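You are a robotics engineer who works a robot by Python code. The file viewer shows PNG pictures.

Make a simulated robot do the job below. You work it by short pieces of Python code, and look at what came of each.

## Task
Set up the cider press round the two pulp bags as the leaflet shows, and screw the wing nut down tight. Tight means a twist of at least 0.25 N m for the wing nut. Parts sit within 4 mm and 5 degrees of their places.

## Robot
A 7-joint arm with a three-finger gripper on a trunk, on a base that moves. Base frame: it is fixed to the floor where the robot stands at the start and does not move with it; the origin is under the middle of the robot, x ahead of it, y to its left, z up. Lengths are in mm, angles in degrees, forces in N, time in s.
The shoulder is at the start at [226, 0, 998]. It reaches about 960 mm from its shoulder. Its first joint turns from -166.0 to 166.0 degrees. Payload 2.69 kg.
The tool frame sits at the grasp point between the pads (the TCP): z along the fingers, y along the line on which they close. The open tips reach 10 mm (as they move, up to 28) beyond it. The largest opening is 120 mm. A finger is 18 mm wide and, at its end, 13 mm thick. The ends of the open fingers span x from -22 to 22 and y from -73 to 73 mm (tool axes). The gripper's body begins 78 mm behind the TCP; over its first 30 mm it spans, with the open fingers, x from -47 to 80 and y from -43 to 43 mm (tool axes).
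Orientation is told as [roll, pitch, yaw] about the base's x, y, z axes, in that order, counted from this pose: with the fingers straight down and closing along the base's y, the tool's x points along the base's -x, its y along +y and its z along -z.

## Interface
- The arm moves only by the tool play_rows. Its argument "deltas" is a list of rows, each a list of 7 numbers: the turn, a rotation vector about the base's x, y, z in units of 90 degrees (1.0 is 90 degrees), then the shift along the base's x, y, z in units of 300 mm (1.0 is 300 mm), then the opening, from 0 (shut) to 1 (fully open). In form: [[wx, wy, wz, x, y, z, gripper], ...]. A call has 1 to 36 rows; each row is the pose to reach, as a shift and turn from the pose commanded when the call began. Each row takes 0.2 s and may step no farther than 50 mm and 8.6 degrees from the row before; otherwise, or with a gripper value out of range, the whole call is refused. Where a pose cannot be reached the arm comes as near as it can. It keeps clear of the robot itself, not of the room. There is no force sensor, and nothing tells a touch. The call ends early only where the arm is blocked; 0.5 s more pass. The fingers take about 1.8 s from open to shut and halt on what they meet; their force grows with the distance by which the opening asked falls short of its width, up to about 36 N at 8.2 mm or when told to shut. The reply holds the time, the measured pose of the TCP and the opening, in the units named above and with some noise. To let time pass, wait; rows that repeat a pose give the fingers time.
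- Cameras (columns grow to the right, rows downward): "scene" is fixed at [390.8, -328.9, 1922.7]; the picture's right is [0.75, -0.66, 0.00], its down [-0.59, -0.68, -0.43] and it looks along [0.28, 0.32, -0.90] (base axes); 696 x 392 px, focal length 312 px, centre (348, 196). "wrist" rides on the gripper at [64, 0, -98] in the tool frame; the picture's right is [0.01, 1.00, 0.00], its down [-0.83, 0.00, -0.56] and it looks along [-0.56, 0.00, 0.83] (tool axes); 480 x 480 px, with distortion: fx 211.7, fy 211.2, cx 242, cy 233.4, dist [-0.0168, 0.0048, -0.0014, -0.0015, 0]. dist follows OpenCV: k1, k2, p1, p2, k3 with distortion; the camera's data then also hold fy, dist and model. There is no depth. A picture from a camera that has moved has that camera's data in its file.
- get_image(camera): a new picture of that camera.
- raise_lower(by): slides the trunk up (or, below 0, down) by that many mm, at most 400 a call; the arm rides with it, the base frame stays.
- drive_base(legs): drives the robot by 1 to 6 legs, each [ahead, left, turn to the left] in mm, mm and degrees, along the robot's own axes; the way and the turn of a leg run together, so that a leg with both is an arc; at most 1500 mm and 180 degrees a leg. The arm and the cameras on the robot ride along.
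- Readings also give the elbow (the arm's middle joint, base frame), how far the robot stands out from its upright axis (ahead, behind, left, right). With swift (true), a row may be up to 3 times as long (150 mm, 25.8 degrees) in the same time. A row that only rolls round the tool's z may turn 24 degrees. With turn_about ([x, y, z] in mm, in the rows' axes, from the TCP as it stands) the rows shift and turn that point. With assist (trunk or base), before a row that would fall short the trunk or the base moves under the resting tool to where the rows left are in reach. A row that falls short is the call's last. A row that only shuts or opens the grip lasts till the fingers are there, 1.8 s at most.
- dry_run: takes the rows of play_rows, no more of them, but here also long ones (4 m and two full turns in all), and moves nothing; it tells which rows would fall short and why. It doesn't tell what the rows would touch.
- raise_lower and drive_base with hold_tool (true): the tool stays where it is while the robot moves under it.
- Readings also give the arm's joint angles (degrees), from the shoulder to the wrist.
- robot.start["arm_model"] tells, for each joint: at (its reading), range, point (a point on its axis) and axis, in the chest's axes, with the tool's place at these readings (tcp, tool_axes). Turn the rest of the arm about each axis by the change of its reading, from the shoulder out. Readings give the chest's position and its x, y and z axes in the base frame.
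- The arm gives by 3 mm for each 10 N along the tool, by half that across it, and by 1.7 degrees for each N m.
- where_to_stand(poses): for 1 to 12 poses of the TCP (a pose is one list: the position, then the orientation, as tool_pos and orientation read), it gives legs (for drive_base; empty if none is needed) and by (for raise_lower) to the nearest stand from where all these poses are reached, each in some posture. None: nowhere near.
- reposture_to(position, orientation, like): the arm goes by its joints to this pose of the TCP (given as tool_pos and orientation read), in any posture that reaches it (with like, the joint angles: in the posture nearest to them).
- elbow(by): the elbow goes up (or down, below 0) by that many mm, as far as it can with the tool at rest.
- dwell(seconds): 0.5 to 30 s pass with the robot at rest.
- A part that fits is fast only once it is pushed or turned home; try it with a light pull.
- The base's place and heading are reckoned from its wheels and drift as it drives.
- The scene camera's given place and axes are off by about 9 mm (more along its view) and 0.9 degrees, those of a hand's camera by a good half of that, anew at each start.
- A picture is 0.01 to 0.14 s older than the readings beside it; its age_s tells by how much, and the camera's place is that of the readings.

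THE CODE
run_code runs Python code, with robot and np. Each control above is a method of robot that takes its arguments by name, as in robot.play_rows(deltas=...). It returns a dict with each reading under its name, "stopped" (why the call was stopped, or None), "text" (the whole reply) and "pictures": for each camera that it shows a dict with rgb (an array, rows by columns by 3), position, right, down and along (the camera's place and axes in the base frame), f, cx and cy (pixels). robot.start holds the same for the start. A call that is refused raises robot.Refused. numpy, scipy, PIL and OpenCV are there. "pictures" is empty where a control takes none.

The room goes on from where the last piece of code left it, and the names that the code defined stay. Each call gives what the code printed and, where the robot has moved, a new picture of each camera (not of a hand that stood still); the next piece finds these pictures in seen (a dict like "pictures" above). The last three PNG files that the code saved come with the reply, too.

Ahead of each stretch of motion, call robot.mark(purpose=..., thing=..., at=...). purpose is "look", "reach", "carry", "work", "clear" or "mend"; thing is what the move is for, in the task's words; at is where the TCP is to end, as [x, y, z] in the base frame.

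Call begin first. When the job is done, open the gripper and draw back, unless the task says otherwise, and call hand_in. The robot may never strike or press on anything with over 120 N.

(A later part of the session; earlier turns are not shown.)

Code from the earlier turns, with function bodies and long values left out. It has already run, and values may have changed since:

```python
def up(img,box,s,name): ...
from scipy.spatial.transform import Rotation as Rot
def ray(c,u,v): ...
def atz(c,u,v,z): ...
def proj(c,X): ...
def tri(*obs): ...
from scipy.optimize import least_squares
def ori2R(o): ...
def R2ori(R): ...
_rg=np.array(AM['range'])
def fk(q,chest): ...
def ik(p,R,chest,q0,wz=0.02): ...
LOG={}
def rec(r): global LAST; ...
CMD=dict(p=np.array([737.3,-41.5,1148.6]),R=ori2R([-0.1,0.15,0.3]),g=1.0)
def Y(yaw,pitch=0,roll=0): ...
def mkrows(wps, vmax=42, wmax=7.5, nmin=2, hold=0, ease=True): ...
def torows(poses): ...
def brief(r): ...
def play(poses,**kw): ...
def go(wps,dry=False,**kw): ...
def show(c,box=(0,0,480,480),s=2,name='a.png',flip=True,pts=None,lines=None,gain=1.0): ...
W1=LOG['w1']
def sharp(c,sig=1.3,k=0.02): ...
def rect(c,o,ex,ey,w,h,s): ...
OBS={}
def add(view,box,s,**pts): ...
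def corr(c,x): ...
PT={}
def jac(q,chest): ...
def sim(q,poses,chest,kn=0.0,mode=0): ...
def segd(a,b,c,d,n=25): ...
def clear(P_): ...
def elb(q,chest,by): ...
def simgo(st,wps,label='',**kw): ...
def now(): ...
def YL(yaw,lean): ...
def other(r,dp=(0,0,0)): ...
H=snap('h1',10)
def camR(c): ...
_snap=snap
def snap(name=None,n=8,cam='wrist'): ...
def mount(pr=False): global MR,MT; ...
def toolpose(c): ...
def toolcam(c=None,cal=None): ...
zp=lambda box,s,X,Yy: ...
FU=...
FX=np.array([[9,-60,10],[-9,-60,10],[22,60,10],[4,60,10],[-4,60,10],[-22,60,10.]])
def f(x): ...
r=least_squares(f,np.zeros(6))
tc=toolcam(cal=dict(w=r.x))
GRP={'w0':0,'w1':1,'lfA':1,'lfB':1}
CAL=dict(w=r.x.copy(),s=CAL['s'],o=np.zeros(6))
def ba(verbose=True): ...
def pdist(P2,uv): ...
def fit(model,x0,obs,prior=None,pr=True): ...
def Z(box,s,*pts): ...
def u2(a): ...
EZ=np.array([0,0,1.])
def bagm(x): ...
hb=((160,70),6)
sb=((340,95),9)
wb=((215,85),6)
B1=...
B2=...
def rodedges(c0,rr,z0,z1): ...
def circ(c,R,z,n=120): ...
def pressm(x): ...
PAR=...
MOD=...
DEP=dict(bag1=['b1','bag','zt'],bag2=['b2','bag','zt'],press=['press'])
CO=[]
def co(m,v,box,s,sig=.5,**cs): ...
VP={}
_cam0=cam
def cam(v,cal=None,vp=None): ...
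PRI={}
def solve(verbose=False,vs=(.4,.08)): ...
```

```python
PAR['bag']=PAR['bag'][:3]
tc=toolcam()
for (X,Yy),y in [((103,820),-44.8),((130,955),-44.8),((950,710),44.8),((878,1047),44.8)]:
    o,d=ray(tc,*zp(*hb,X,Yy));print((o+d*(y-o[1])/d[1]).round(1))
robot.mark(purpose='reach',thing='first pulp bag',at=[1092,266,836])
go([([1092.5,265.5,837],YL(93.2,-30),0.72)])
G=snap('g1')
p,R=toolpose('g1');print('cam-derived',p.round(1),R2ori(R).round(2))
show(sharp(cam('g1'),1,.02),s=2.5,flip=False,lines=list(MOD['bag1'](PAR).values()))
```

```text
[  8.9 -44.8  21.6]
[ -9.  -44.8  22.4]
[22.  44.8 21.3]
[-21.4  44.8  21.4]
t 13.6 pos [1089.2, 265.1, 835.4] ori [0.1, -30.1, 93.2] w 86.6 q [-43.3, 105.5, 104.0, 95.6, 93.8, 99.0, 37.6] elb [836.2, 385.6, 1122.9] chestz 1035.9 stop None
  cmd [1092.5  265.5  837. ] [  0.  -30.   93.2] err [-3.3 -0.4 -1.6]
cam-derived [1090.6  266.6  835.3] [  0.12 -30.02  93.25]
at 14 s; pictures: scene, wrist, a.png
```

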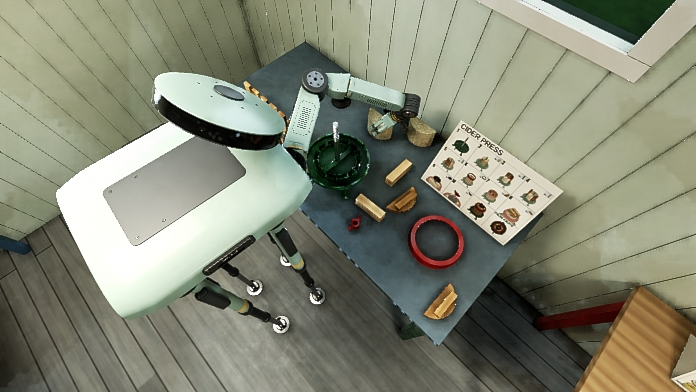

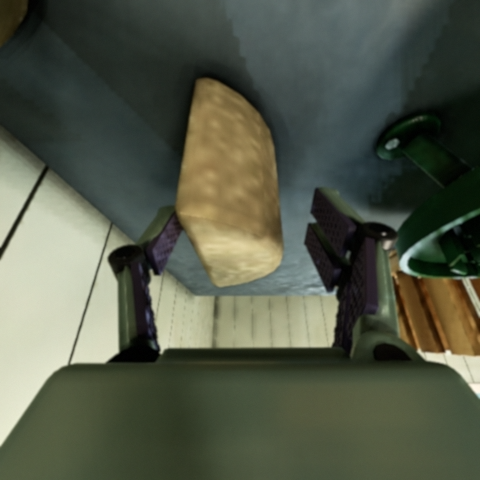

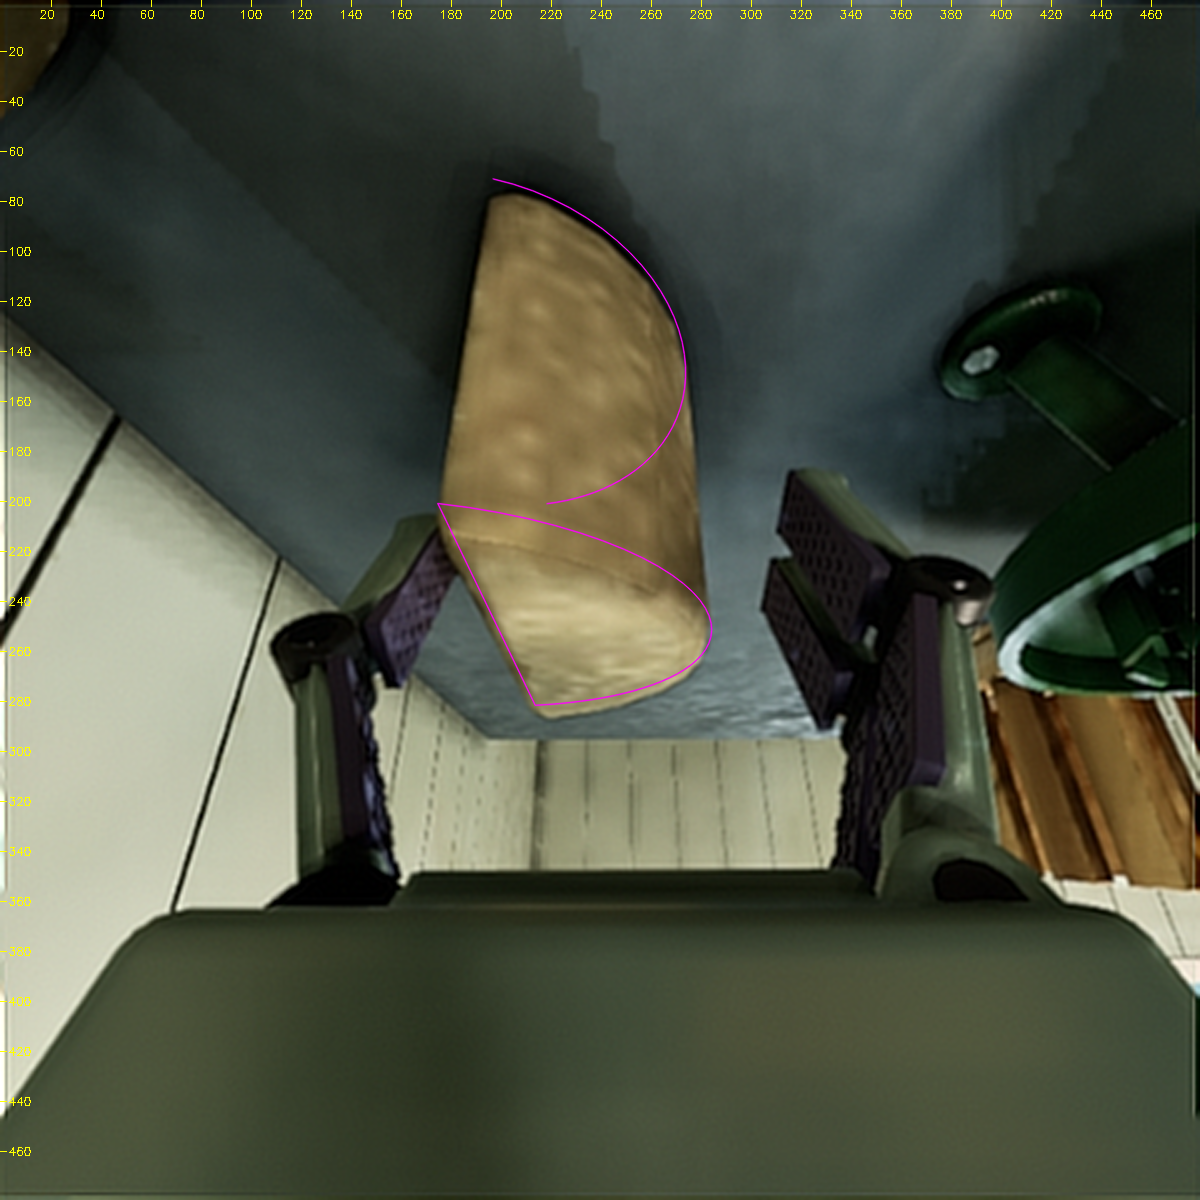

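```python
gb=((0,0),2.5)
co('bag1','g1',*gb,1.,ch=[(470,592),(500,645),(528,698)],top=[(570,716),(630,702),(690,668),(560,557),(620,575)],bot=[(530,198),(580,222),(630,265),(668,318)])
co('bag1','h1',*hb,1.5,top=[(320,532),(420,565),(520,610)])
add('g1',*gb,cBL=(487,738),bolt=(980,361));add('h1',(330,50),6,bolt=(93,452))
co('press','g1',*gb,rim=[(1180,505),(1100,548),(1030,610),(1010,655),(1080,688),(1160,692)])
solve()
show(sharp(cam('g1'),1,.02),(140,50,340,310),4,flip=False,lines=list(MOD['bag1'](PAR).values()))
p,R=toolpose('g1');x=PAR['b1'];print('bag in horizontal axes from TCP: along chord',(np.r_[x[:2],0]-p)@u2(x[2]-90),'depth mid',(np.r_[x[:2],0]+u2(x[2])*(PAR['bag'][0]+PAR['bag'][1])/2-p)@u2(x[2]))
```

```text
w [-3.23 -3.18 -7.47  0.1   0.14 -0.05] sd [0.4 0.3 0.4 0.1 0.1 0.1]
s [-4.67  3.95  0.68  1.4  -0.33 -0.8 ] sd [4.6 4.3 3.3 0.2 0.2 0.2]
o [ 8.16  6.85  0.08 -0.14  4.62 -0.07] sd [1.9 2.4 0.2 1.1 2.1 0.1]
bag [ 70.73  14.78 841.29] sd [1.4 1.5 0.8]
b1 [1133.82  301.85  183.71] sd [1.5 1.5 0.6]
b2 [1246.78  149.31  181.4 ] sd [2.1 1.4 1.6]
press [823.97 258.59   3.99 134.22 821.79  98.12  78.   828.94   8.73] sd [0.9 1.  0.5 0.4 0.8 0.4 0.3 0.8 0.4]
zt [736.45] sd [1.8]
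{'pts g1': 0.5, 'bag1 g1': 1.1, 'press g1': 6.2, 'vp g1': 1.0, 'pts h1': 0.6, 'bag1 h1': 0.8, 'bag2 h1': 1.0, 'press h1': 1.0, 'vp h1': 1.9, 'pts lfA': 0.0, 'vp lfA': 0.1, 'pts s0': 0.9, 'bag1 s0': 0.8, 'bag2 s0': 0.7, 'press s0': 1.2, 'pts w0': 0.6, 'vp w0': 0.3, 'pts w1': 0.3, 'bag2 w1': 1.4, 'press w1': 1.2, 'vp w1': 0.7, 'fing': 0.9, 'pri': 1.2, 'table': 0.6}
bag in horizontal axes from TCP: along chord 32.39214011009149 depth mid -2.6592499885386096
at 14 s; pictures: a.png
```

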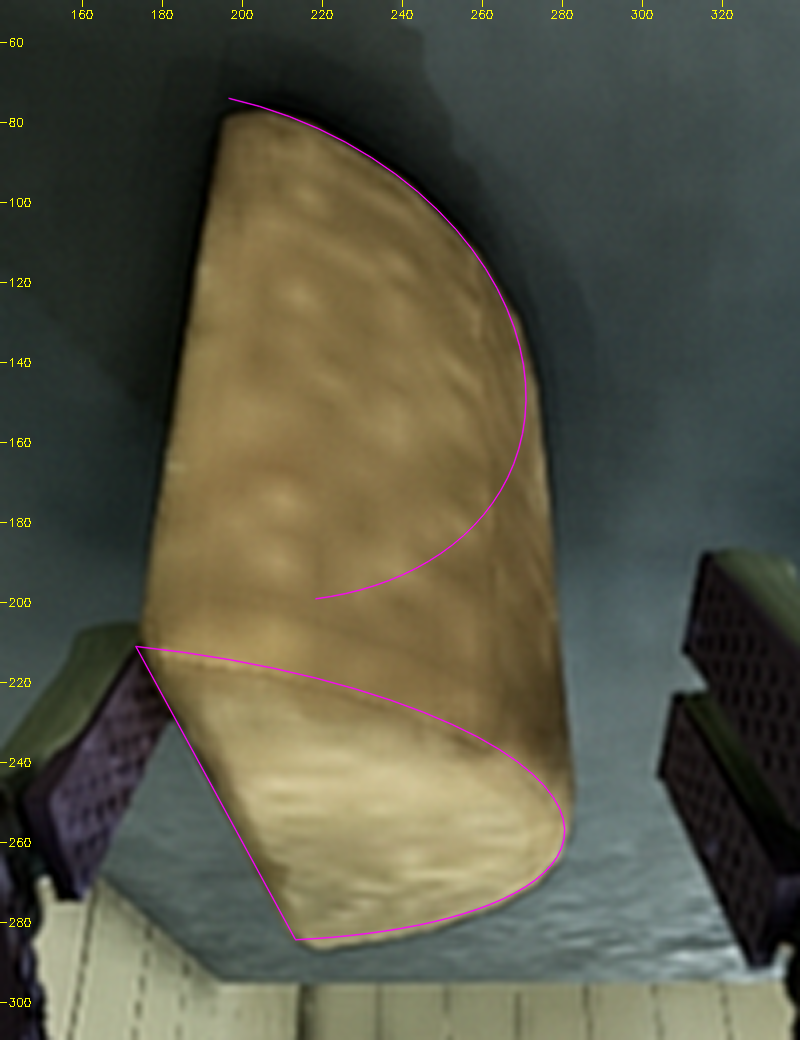

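```python
CO[:]=[c for c in CO if not(c[0]=='press' and c[1]=='g1')]
p1=CMD['p']+[2.2,-3,0];R1=YL(93.5,-30)
play([(p1,R1,0.6),(p1,R1,0.0)])
G=snap('g1c')
p,R=toolpose('g1c');print('cam-derived',p.round(1),R2ori(R).round(2))
show(sharp(cam('g1c'),1,.02),(100,50,380,370),4,flip=False,lines=list(MOD['bag1'](PAR).values()))
```

```text
t 14.8 pos [1092.0, 263.2, 836.1] ori [0.2, -30.0, 93.6] w 58.7 q [-42.5, 105.3, 104.1, 94.6, 93.7, 99.2, 37.5] elb [843.1, 383.9, 1122.9] chestz 1035.9 stop None
  cmd [1094.7  262.5  837. ] [  0.  -30.   93.5] err [-2.7  0.7 -0.9]
cam-derived [1091.8  263.7  836.8] [  0.2  -30.2   93.53]
at 15 s; pictures: scene, wrist, a.png
```

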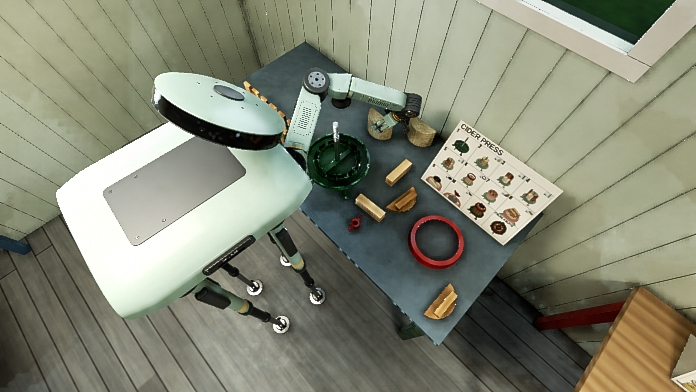

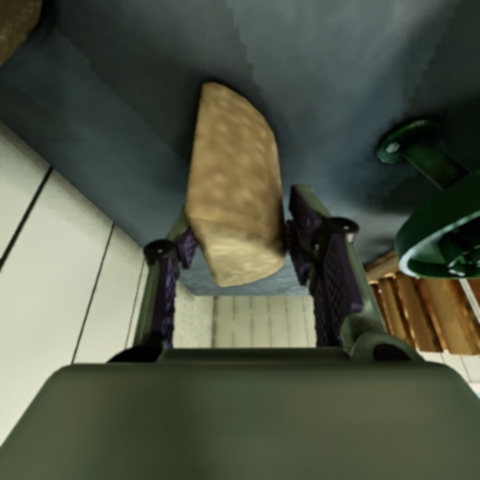

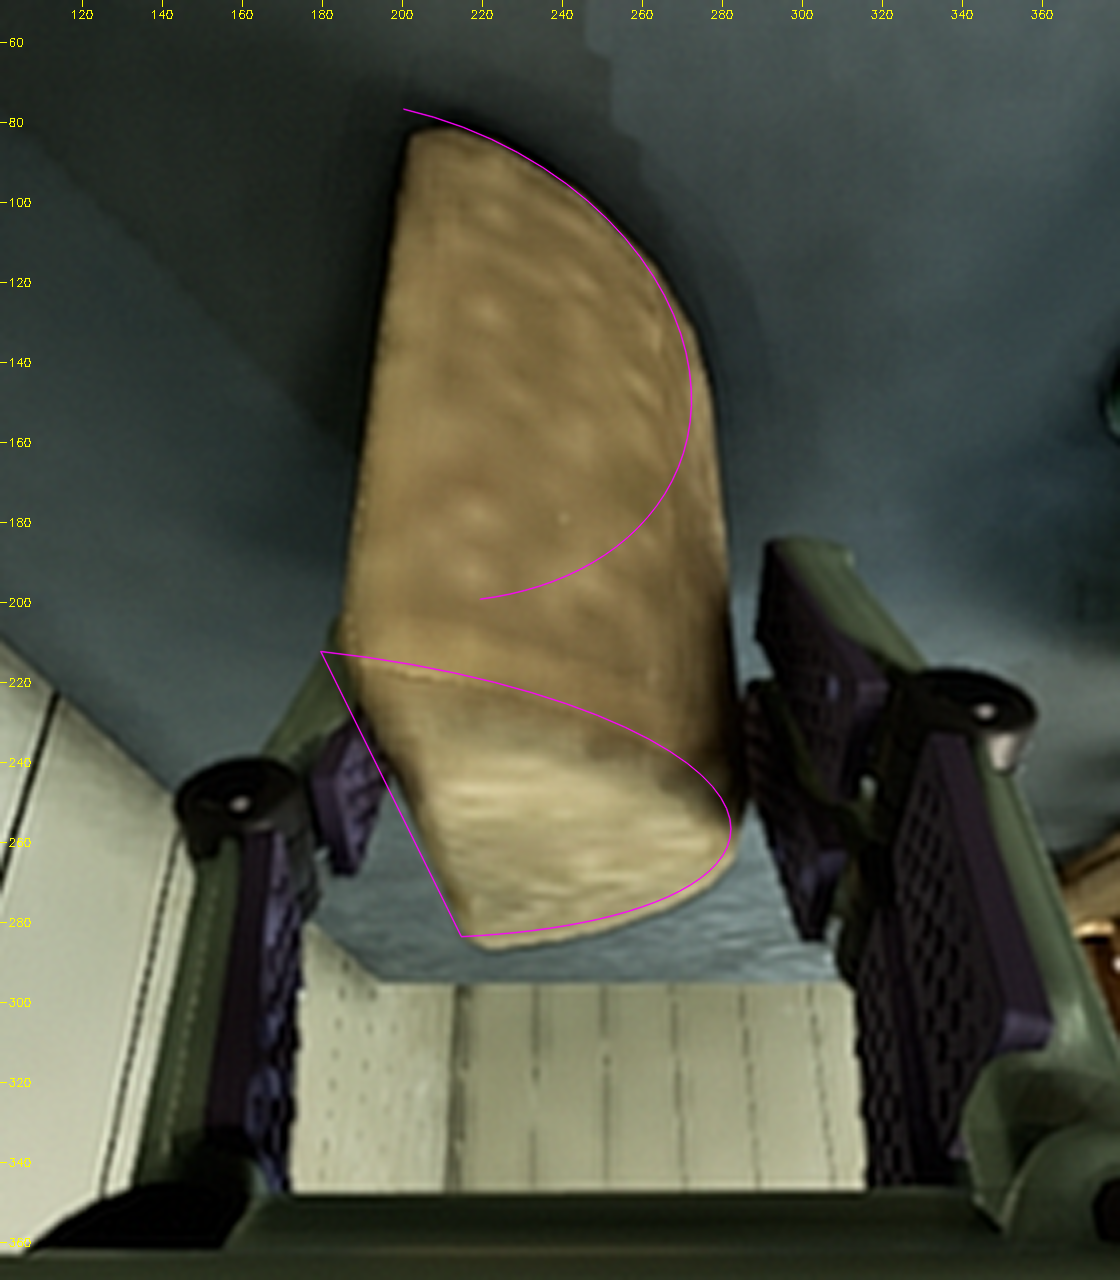

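```python
ROD=np.array([824.,258.5,1050])
def sim(q,poses,chest,kn=0.0,mode=0,soft=20,kz=0.25):
    q=np.array(q,float);out=[]
    for p,R,*_ in poses:
        for it in range(8):
            a,B,J,P_=jac(q,chest)
            e=np.r_[(p-a)/1000,Rot.from_matrix(R@B.T).as_rotvec()]
            w=np.ones(7)
            for k in range(3):
                Jw=J*w;Ji=(w[:,None]*Jw.T)@np.linalg.inv(Jw@Jw.T+1e-6*np.eye(6))
                dq=Ji@e*0.6
                z=np.clip(_rg[:,0]+soft-q,0,None)-np.clip(q-_rg[:,1]+soft,0,None)
                dq+=(np.eye(7)-Ji@J)@(np.radians(z)*w)*kz/8
                qn=q+np.degrees(dq);bad=(qn<_rg[:,0])|(qn>_rg[:,1])
                if not bad.any(): break
                w[bad]=0
            q=np.clip(qn,_rg[:,0],_rg[:,1])
        a,B,J,P_=jac(q,chest);out.append((q.copy(),P_,np.linalg.norm(a-p)))
    return out
sv=dict(CMD);CMD.update(p=np.array([1145,-229.7,963.]),R=Y(0,-32),g=1)
poses=mkrows([([1090,30,1000],YL(45,-30)),([1088,222,915],YL(92,-30),0.75)]);CMD.update(sv)
for soft,kz in[(20,0),(10,.5),(10,2),(15,.25),(15,1),(20,.1),(20,.25),(30,.1)]:
    o=sim([9.3,123.5,119.0,73.0,80.7,67.6,101.7],poses,[461.2,169.1,1036.1],soft=soft,kz=kz);print(soft,kz,o[-1][0].round(1),o[-1][1][3].round(0))
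print('real [-40.1, 110.9, 97.8, 94.5, 87.6, 105.3, 37.8]')
for X,Yy in [(560,462),(500,640),(637,462),(565,670)]:
    q=atz(cam('w1'),*zp((305,85),7,X,Yy),815)-np.r_[PAR['press'][:2],0];print(round(q@u2(4),1),round(q@u2(94),1))
wps=[([1085,255,900],YL(96,-30)),([1010,205,965],YL(135,-30)),([868,190,962],YL(184,-30))]
st=simgo(now(),wps,'carry')
st=simgo(st,[([862,218,945],None),([862,218,905],None)],'down')
go(wps,dry=True)
```

```text
20 0 [-38.8 118.4 105.3  94.4  80.8  97.8  38.9] [ 833.  344. 1199.]
10 0.5 [-40.1 113.2  99.8  94.3  85.6 103.1  38.3] [ 839.  357. 1172.]
10 2 [-40.4 111.1  97.7  94.3  87.5 105.2  38.2] [ 841.  361. 1161.]
15 0.25 [-40.  113.5 100.1  94.3  85.3 102.8  38.3] [ 838.  356. 1174.]
15 1 [-40.3 111.8  98.3  94.3  86.9 104.6  38.2] [ 840.  360. 1165.]
20 0.1 [-39.5 115.8 102.4  94.4  83.2 100.5  38.5] [ 836.  351. 1186.]
20 0.25 [-40.1 113.2  99.7  94.3  85.6 103.2  38.3] [ 839.  357. 1172.]
30 0.1 [-39.5 115.9 102.6  94.4  83.  100.3  38.6] [ 836.  350. 1186.]
real [-40.1, 110.9, 97.8, 94.5, 87.6, 105.3, 37.8]
-69.8 -11.1
-18.5 -13.3
-68.6 10.9
-7.9 9.4
carry 15 rows q [-66. 120.  88. 115.  39.  99. -51.] elb [ 721.  440. 1214.] minclear 53 minelbz 1135 short 0.0 margin [ 98.   4.  44.  32.  72.   2. 121.]
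down 3 rows q [-68. 113.  92. 119.  47.  97. -51.] elb [ 716.  466. 1173.] minclear 62 minelbz 1173 short 0.0 margin [ 95.   6.  55.  28. 117.  15. 121.]
15 rows
every row is in reach
at 15 s; pictures: scene, wrist
```

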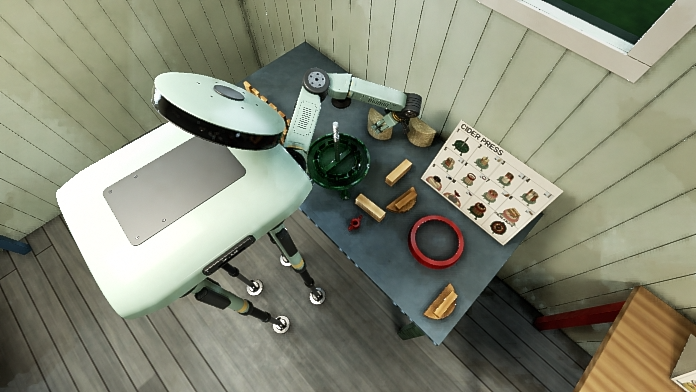

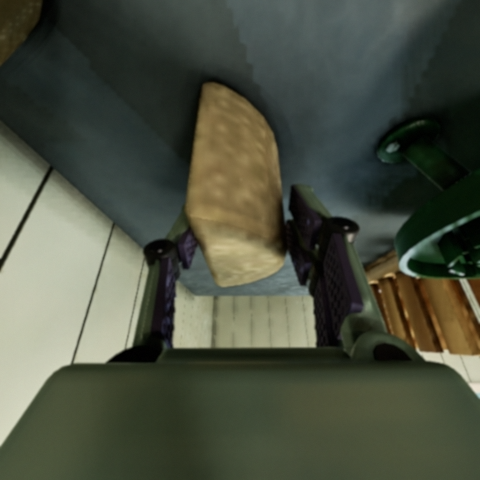

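```python
sim.__defaults__=(0.0,0,10,2.0)
robot.mark(purpose='carry',thing='first pulp bag',at=[862,219,905])
wps=[([1085,255,900],YL(96,-30)),([1000,178,965],YL(142,-30)),([868,188,962],YL(184,-30))]
st=simgo(now(),wps,'carry')
go(wps)
G=snap('p1',12)
p,R=toolpose('p1');print('cam-derived',p.round(1),R2ori(R).round(2))
M=MOD['press'](PAR)
show(sharp(cam('p1'),1,.02),(0,0,400,370),3.5,flip=False,lines=[v for v in M.values() if not callable(v)],gain=1.5)
show(sharp(cam('p1'),1,.02),(0,0,400,370),3.5,'b.png',flip=False,gain=1.7)
```

```text
carry 15 rows q [-65. 115.  85. 115.  41. 101. -55.] elb [ 729.  450. 1191.] minclear 53 minelbz 1134 short 0.0 margin [ 99.   4.  45.  32.  72.   4. 117.]
t 18.3 pos [867.6, 187.5, 961.2] ori [-0.1, -30.0, -176.1] w 0.1 q [-64.9, 114.5, 84.8, 115.7, 41.3, 101.6, -55.4] elb [730.4, 453.4, 1189.3] chestz 1036.0 stop None
  cmd [868. 188. 962.] [   0.  -30. -176.] err [-0.4 -0.5 -0.8]
cam-derived [866.6 189.3 961.5] [-1.1000e-01 -3.0090e+01 -1.7614e+02]
at 18 s; pictures: scene, wrist, a.png, b.png
```

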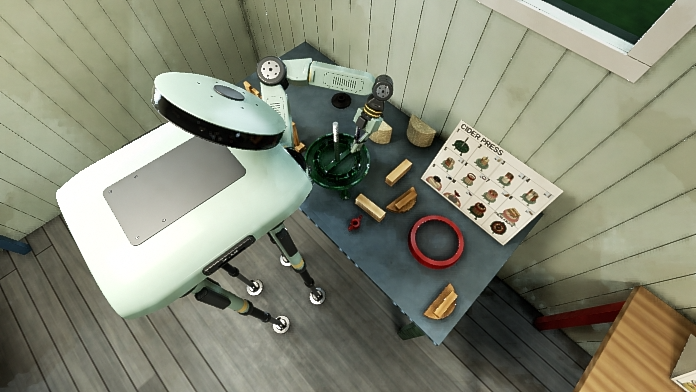

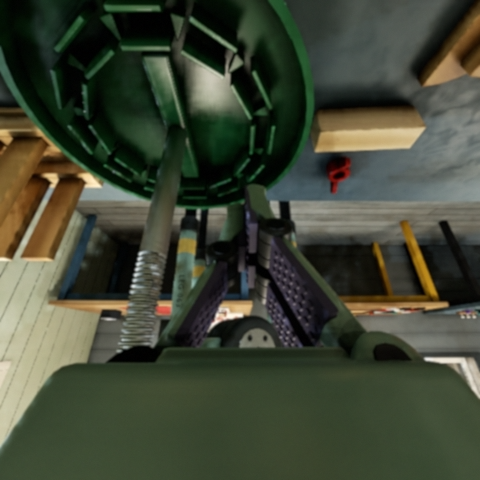

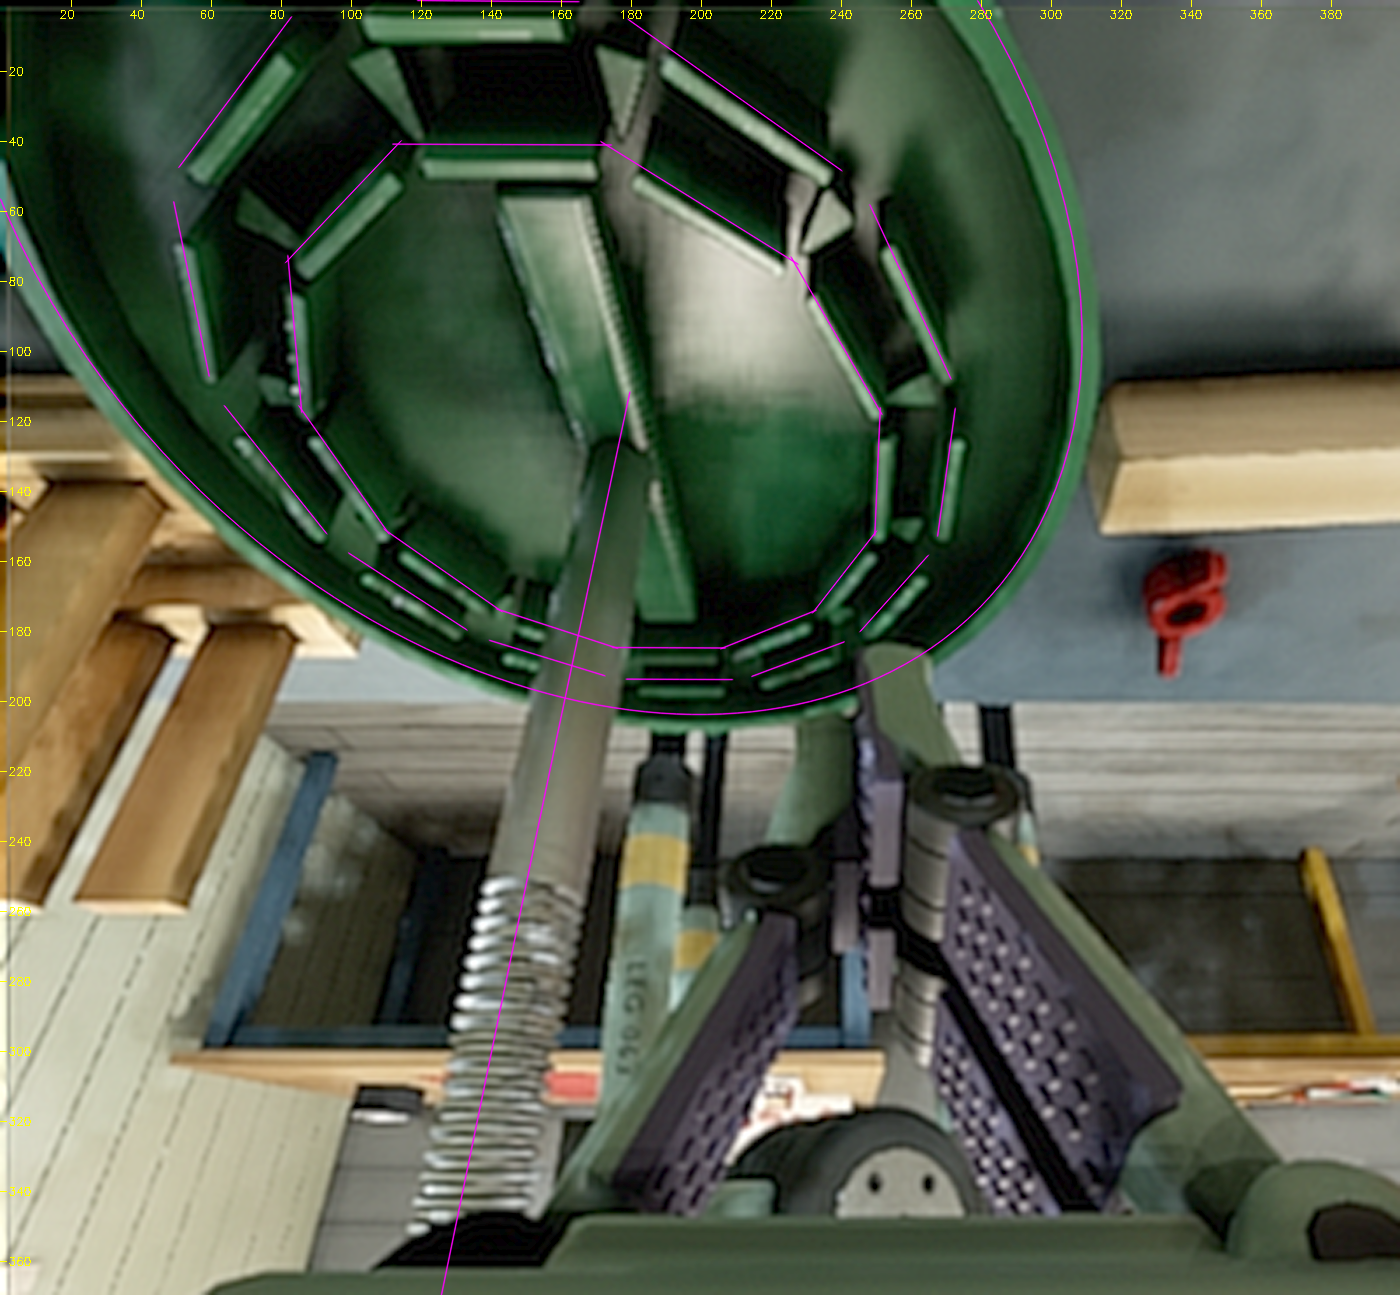

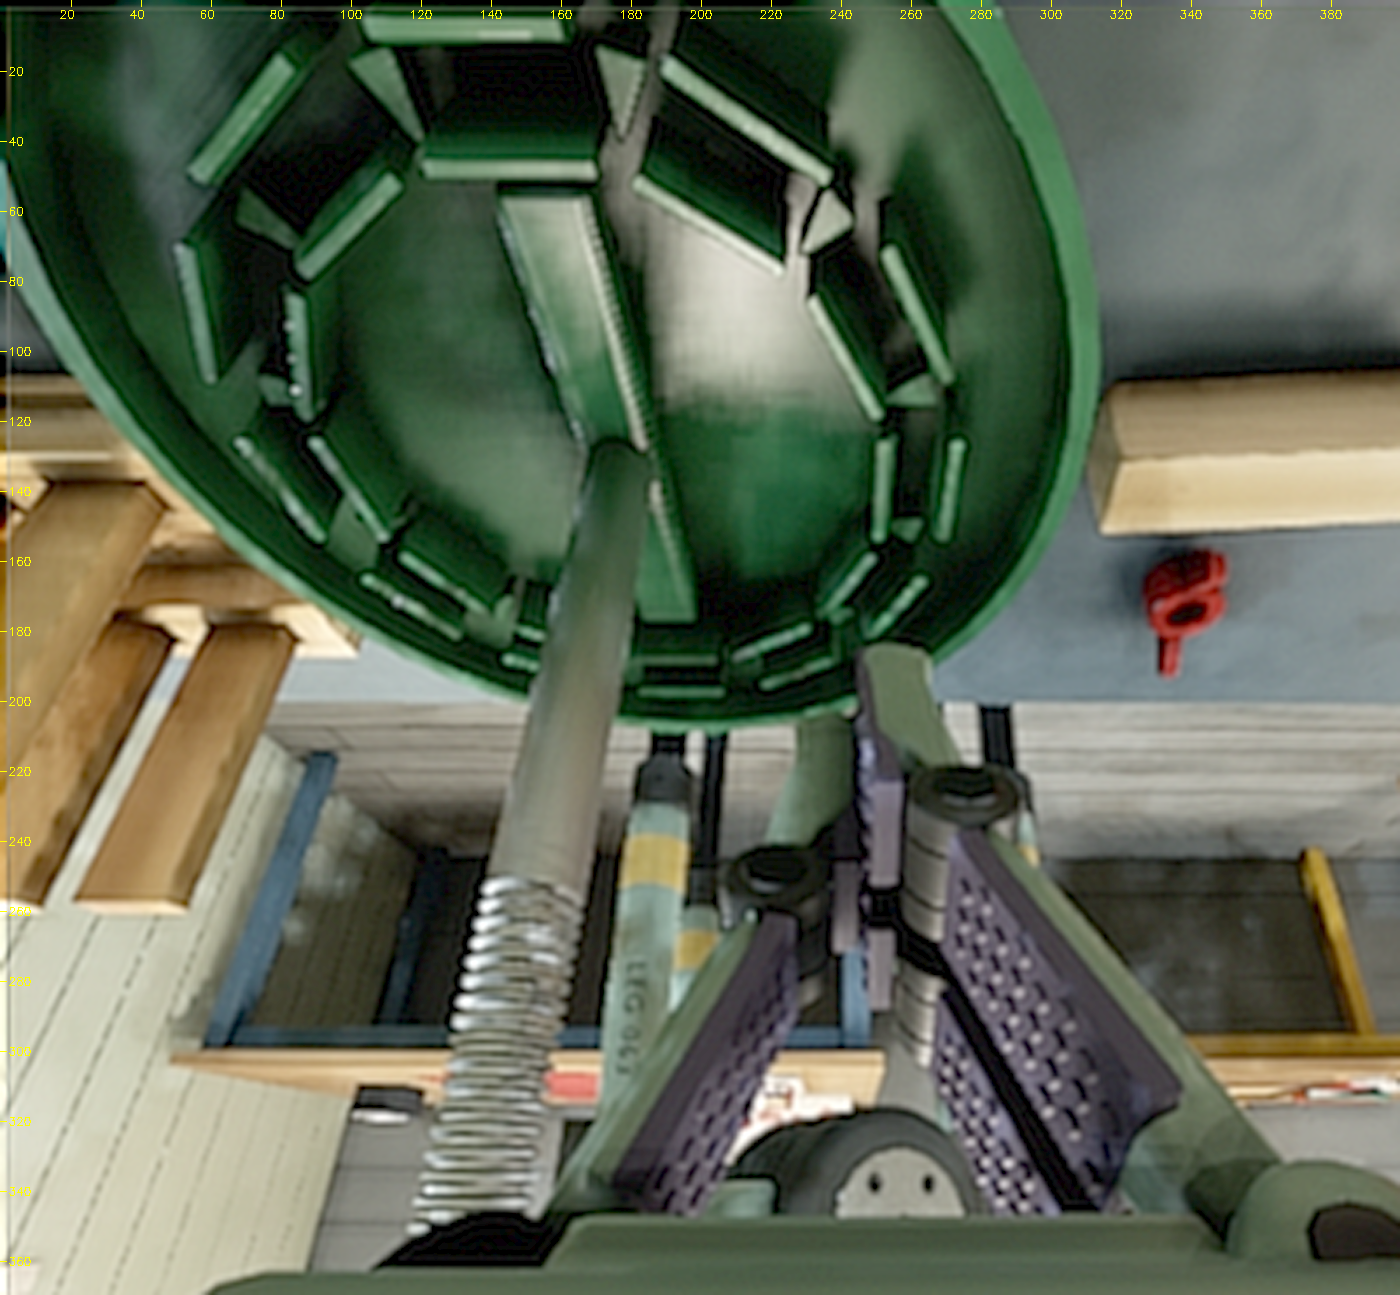

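```python
S=snap('s1',8,'scene')
show(cam('s1'),(340,85,445,165),10,'a.png',flip=False,lines=list(MOD['bag1'](PAR).values())+list(MOD['bag2'](PAR).values()))
show(sharp(cam('g1c'),1,.02),(160,170,370,300),7,'b.png',flip=False,gain=1.8)
tc=toolcam()
pb=((0,0),3.5)
for (X,Yy),y in [((860,648),0),((855,860),0),((845,952),0),((880,1008),0),((875,885),0),((885,778),0)]:
    o,d=ray(tc,*zp(*pb,X,Yy))
    print([ (o+d*(x-o[0])/d[0]).round(1) for x in (22,9,4,-4,-9,-22)])
```

```text
[array([22. , -0.3, 26. ]), array([ 9. ,  0.4, 60.4]), array([ 4. ,  0.7, 73.6]), array([-4. ,  1.1, 94.8]), array([ -9. ,   1.3, 108.1]), array([-22. ,   2. , 142.5])]
[array([ 22. ,  -1.7, -38.2]), array([  9. ,  -1.4, -20.9]), array([  4. ,  -1.3, -14.2]), array([-4. , -1.1, -3.5]), array([-9. , -1. ,  3.1]), array([-22. ,  -0.7,  20.4])]
[array([ 22. ,  -2.7, -52.5]), array([  9. ,  -2.7, -39. ]), array([  4. ,  -2.7, -33.8]), array([ -4. ,  -2.7, -25.5]), array([ -9. ,  -2.7, -20.3]), array([-22. ,  -2.7,  -6.8])]
[array([ 22. ,   0.3, -59.4]), array([  9. ,   1.1, -47.7]), array([  4. ,   1.4, -43.2]), array([ -4. ,   1.9, -36. ]), array([ -9. ,   2.2, -31.5]), array([-22. ,   3. , -19.9])]
[array([ 22. ,   0.4, -42.5]), array([  9. ,   1.2, -26.4]), array([  4. ,   1.5, -20.2]), array([ -4. ,   2. , -10.2]), array([-9. ,  2.3, -4. ]), array([-22. ,   3.2,  12.2])]
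[array([ 22. ,   2.3, -20.5]), array([9. , 3.7, 1.6]), array([ 4. ,  4.2, 10.1]), array([-4. ,  5. , 23.6]), array([-9. ,  5.6, 32.1]), array([-22. ,   6.9,  54.1])]
at 18 s; pictures: a.png, b.png
```

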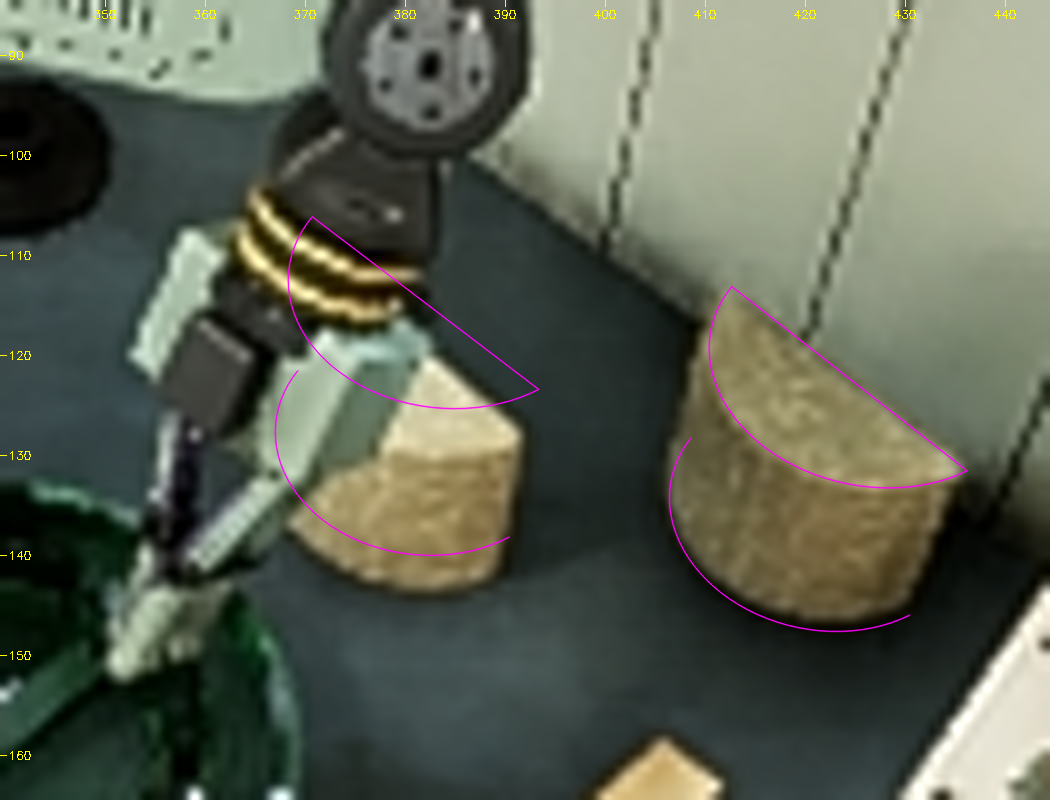

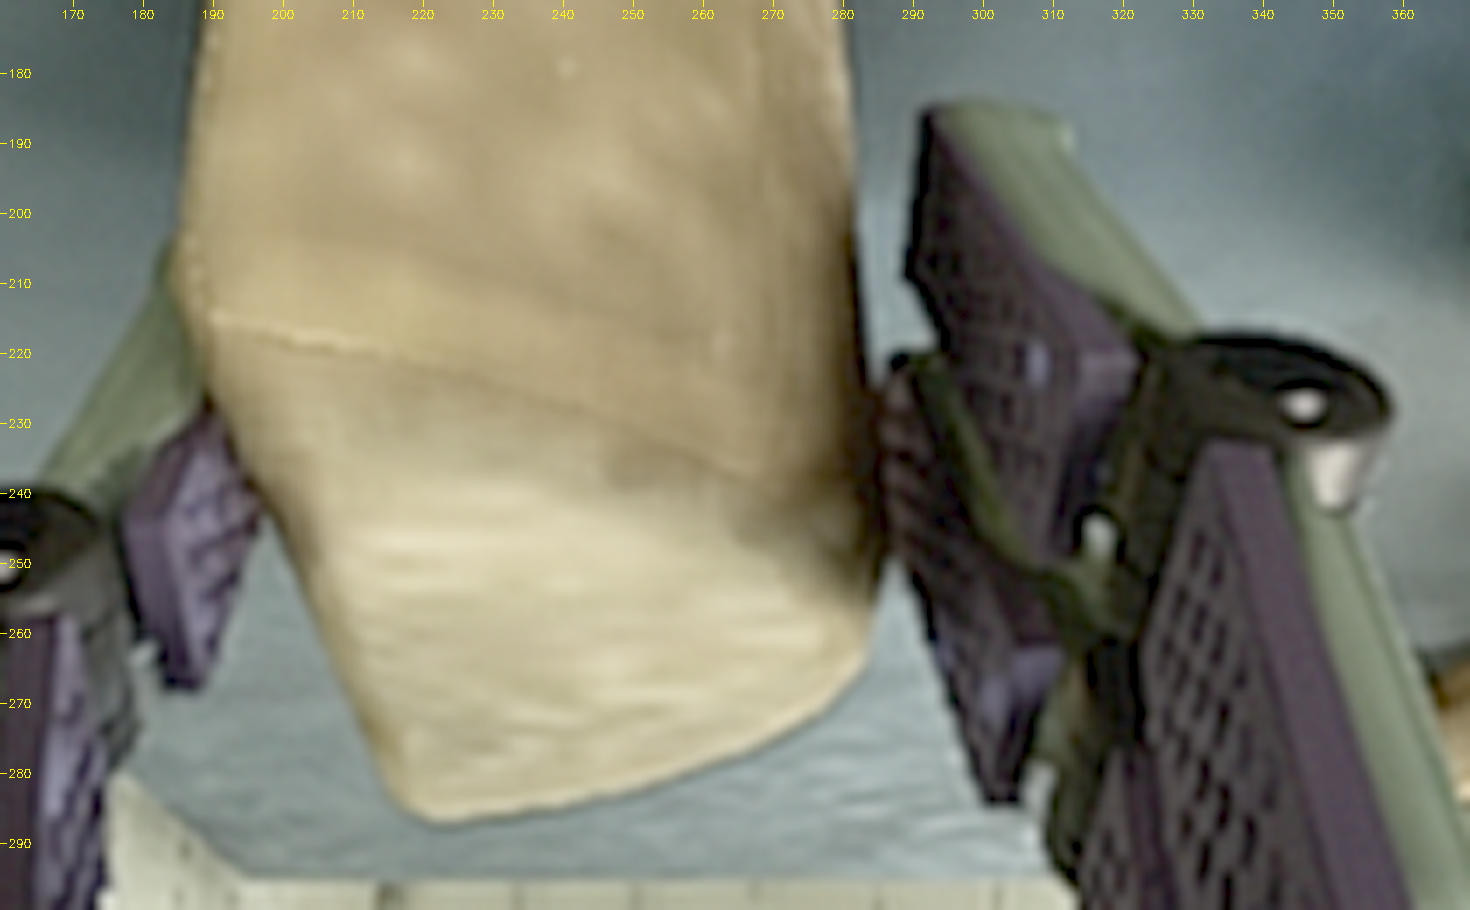

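```python
co('press','p1',*pb,o0=[(370,26),(565,27)],i0=[(428,168),(595,169)],o11=[(668,66),(828,178)],i11=[(638,182),(780,270)],o10=[(888,250),(947,378)],i10=[(813,297),(876,415)],o9=[(958,442),(943,538)],i9=[(886,440),(879,540)],o8=[(922,580),(868,637)],i8=[(872,557),(822,610)],o7=[(830,662),(765,686)],i7=[(806,627),(737,658)],o6=[(722,692),(642,692)],i6=[(715,659),(635,659)],o5=[(535,663),(507,658)],i5=[(542,636),(522,630)],o4=[(460,636),(365,579)],i4=[(490,612),(405,558)],o3=[(322,539),(240,442)],i3=[(388,538),(314,441)],o2=[(212,378),(184,245)],i2=[(307,418),(293,295)],o1=[(199,178),(286,62)],i1=[(305,274),(393,178)],
  rim=[(975,10),(1040,120),(1080,260),(1086,380),(1060,520),(990,620),(800,714),(690,726),(450,678),(300,598),(150,462),(50,318),(5,220)],rodL=[(582,480),(548,630),(515,770),(492,865)],rodR=[(647,480),(632,630),(608,770),(588,870)])
add('p1',*pb,nut=(1187,612),b2FL=(1120,460),b2NL=(1103,533))
solve(True)
M=MOD['press'](PAR)
show(sharp(cam('p1'),1,.02),(30,0,330,220),4.5,flip=False,lines=[v for v in M.values() if not callable(v)],gain=1.7)
```

```text
w [-3.47 -3.01 -7.98  0.22  0.22  0.19] sd [0.4 0.3 0.4 0.1 0.1 0.1]
s [-2.16  0.09 -0.26  1.24 -0.42 -0.76] sd [4.2 4.2 3.1 0.2 0.2 0.1]
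o [6.51 6.14 0.15 0.94 2.68 0.05] sd [1.7 2.2 0.2 1.1 1.5 0.1]
bag [ 70.98  14.67 840.9 ] sd [1.4 1.5 0.8]
b1 [1133.18  302.04  183.69] sd [1.5 1.4 0.6]
b2 [1247.49  149.81  182.52] sd [2.1 1.3 1.5]
press [824.25 256.75   4.03 134.17 826.65  97.79  77.7  832.91  -9.38] sd [0.7 0.5 0.2 0.4 0.7 0.3 0.2 0.6 0.2]
zt [735.05] sd [1.7]
{'pts g1': 0.8, 'bag1 g1': 0.9, 'vp g1': 0.9, 'pts h1': 0.4, 'bag1 h1': 0.8, 'bag2 h1': 0.8, 'press h1': 0.9, 'vp h1': 0.8, 'pts lfA': 0.1, 'vp lfA': 0.2, 'pts p1': 0.5, 'press p1': 1.3, 'vp p1': 0.9, 'pts s0': 0.8, 'bag1 s0': 0.7, 'bag2 s0': 0.8, 'press s0': 1.2, 'pts w0': 0.7, 'vp w0': 0.2, 'pts w1': 0.5, 'bag2 w1': 1.4, 'press w1': 8.3, 'vp w1': 0.8, 'fing': 1.1, 'pri': 1.0, 'table': 0.8}
{'b1FL': [1067.3, 86.7, 788.6], 'b1FR': [1069.7, 50.6, 787.4], 'b1NR': [938.9, 43.0, 784.8], 'b1NL': [937.1, 77.9, 785.6], 'b2FL': [808.9, 90.2, 783.6], 'b2FR': [826.1, -40.6, 786.3], 'b2NR': [792.1, -45.6, 783.2], 'b2NL': [775.7, 84.4, 783.4], 'nut': [711.0, 12.3, 761.3], 'g2L': [1227.6, 215.4, 841.7], 'g2R': [1232.2, 80.5, 841.4], 'g1R': [1117.1, 228.2, 847.4], 'h1NL': [878.6, -36.9, 778.7], 'h1NR': [877.8, -61.4, 779.0], 'h1FR': [978.1, -64.9, 785.9], 'h1FL': [990.1, -39.3, 768.9], 'p1N': [857.5, -14.0, 747.8], 'p1F': [1010.6, -19.0, 754.0], 'lBL': [1069.8, -9.2, 740.9], 'lTL': [1222.4, -2.5, 1004.2], 'lTR': [1244.9, -421.8, 1004.5], 'lBR': [1097.8, -433.1, 740.6], 'cFR': [640.7, -503.2, 733.9], 'rod': [824.2, 257.3, 1052.2], 'cBL': [1233.9, 1035.2, 734.1], 'wash': [1097.0, 563.1, 761.4], 'bolt': [965.7, 269.3, 744.3]}
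at 18 s; pictures: a.png
```

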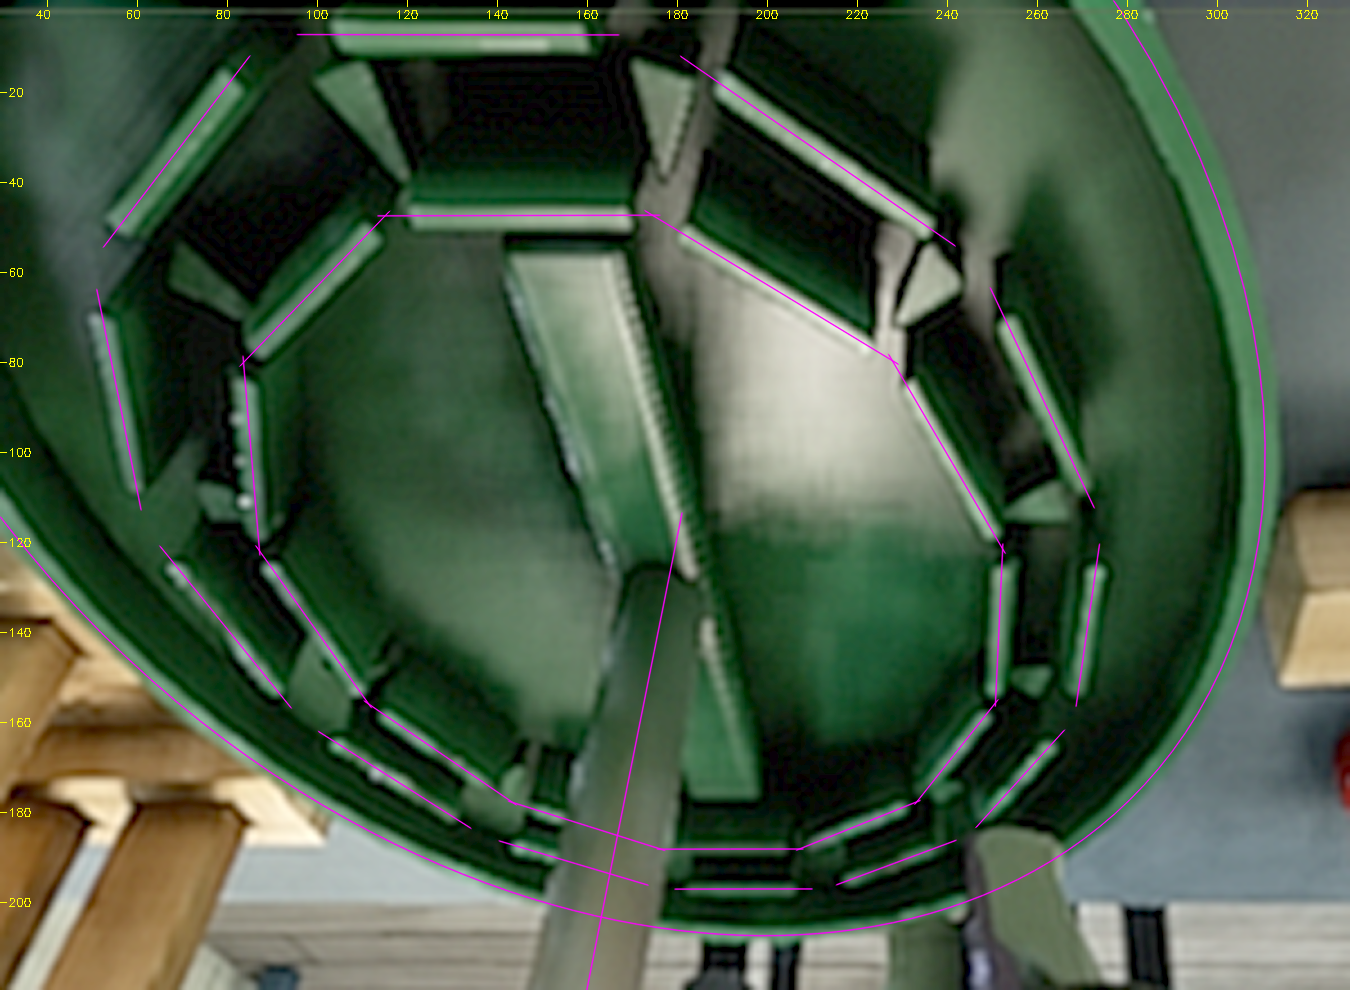

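```python
for i,c in enumerate(CO):
    if c[1]=='p1' and c[2] in('rodL','rodR'): CO[i]=(c[0],c[1],'rodR' if c[2]=='rodL' else 'rodL',c[3],c[4])
PAR['press'][8]=9
solve()
ROD=np.r_[PAR['press'][:2],1053]
robot.mark(purpose='mend',thing='first pulp bag',at=[1080,232,885])
wps=[([1000,185,950],YL(130,-30),0.5),([1080,228,890],YL(94,-30),0.75)]
st=simgo(now(),wps,'back')
go(wps)
G=snap('h1b')
show(sharp(cam('h1b'),1,.02),(140,40,340,300),5,flip=False,lines=list(MOD['bag1'](PAR).values()),gain=1.3)
```

```text
w [-3.47 -3.02 -7.99  0.22  0.22  0.19] sd [0.4 0.3 0.4 0.1 0.1 0.1]
s [-2.17  0.21 -0.27  1.25 -0.42 -0.76] sd [4.2 4.2 3.1 0.2 0.2 0.1]
o [6.52 6.14 0.15 0.88 2.67 0.05] sd [1.7 2.2 0.2 1.  1.5 0.1]
bag [ 70.98  14.66 840.9 ] sd [1.4 1.5 0.8]
b1 [1133.17  302.04  183.69] sd [1.5 1.4 0.6]
b2 [1247.47  149.81  182.51] sd [2.1 1.3 1.5]
press [824.21 256.74   4.03 134.19 826.65  97.82  77.73 832.9    9.64] sd [0.7 0.5 0.2 0.4 0.7 0.3 0.2 0.6 0.2]
zt [735.07] sd [1.7]
{'pts g1': 0.7, 'bag1 g1': 0.9, 'vp g1': 0.9, 'pts h1': 0.4, 'bag1 h1': 0.8, 'bag2 h1': 0.8, 'press h1': 0.9, 'vp h1': 0.8, 'pts lfA': 0.1, 'vp lfA': 0.2, 'pts p1': 0.5, 'press p1': 1.3, 'vp p1': 0.9, 'pts s0': 0.8, 'bag1 s0': 0.7, 'bag2 s0': 0.8, 'press s0': 1.2, 'pts w0': 0.7, 'vp w0': 0.2, 'pts w1': 0.5, 'bag2 w1': 1.4, 'press w1': 1.3, 'vp w1': 0.8, 'fing': 1.1, 'pri': 1.0, 'table': 0.8}
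back 13 rows q [-41. 113. 103.  96.  85. 101.  35.] elb [ 838.  361. 1169.] minclear 60 minelbz 1169 short 0.0 margin [101.   6.  44.  34.  79.   4. 120.]
t 21.3 pos [1079.6, 230.2, 889.7] ori [0.3, -30.1, 93.8] w 90.0 q [-40.9, 108.9, 98.9, 96.0, 88.6, 104.7, 35.1] elb [842.3, 370.7, 1145.4] chestz 1035.6 stop None
  cmd [1080.  228.  890.] [  0. -30.  94.] err [-0.4  2.2 -0.3]
at 21 s; pictures: scene, wrist, a.png
```

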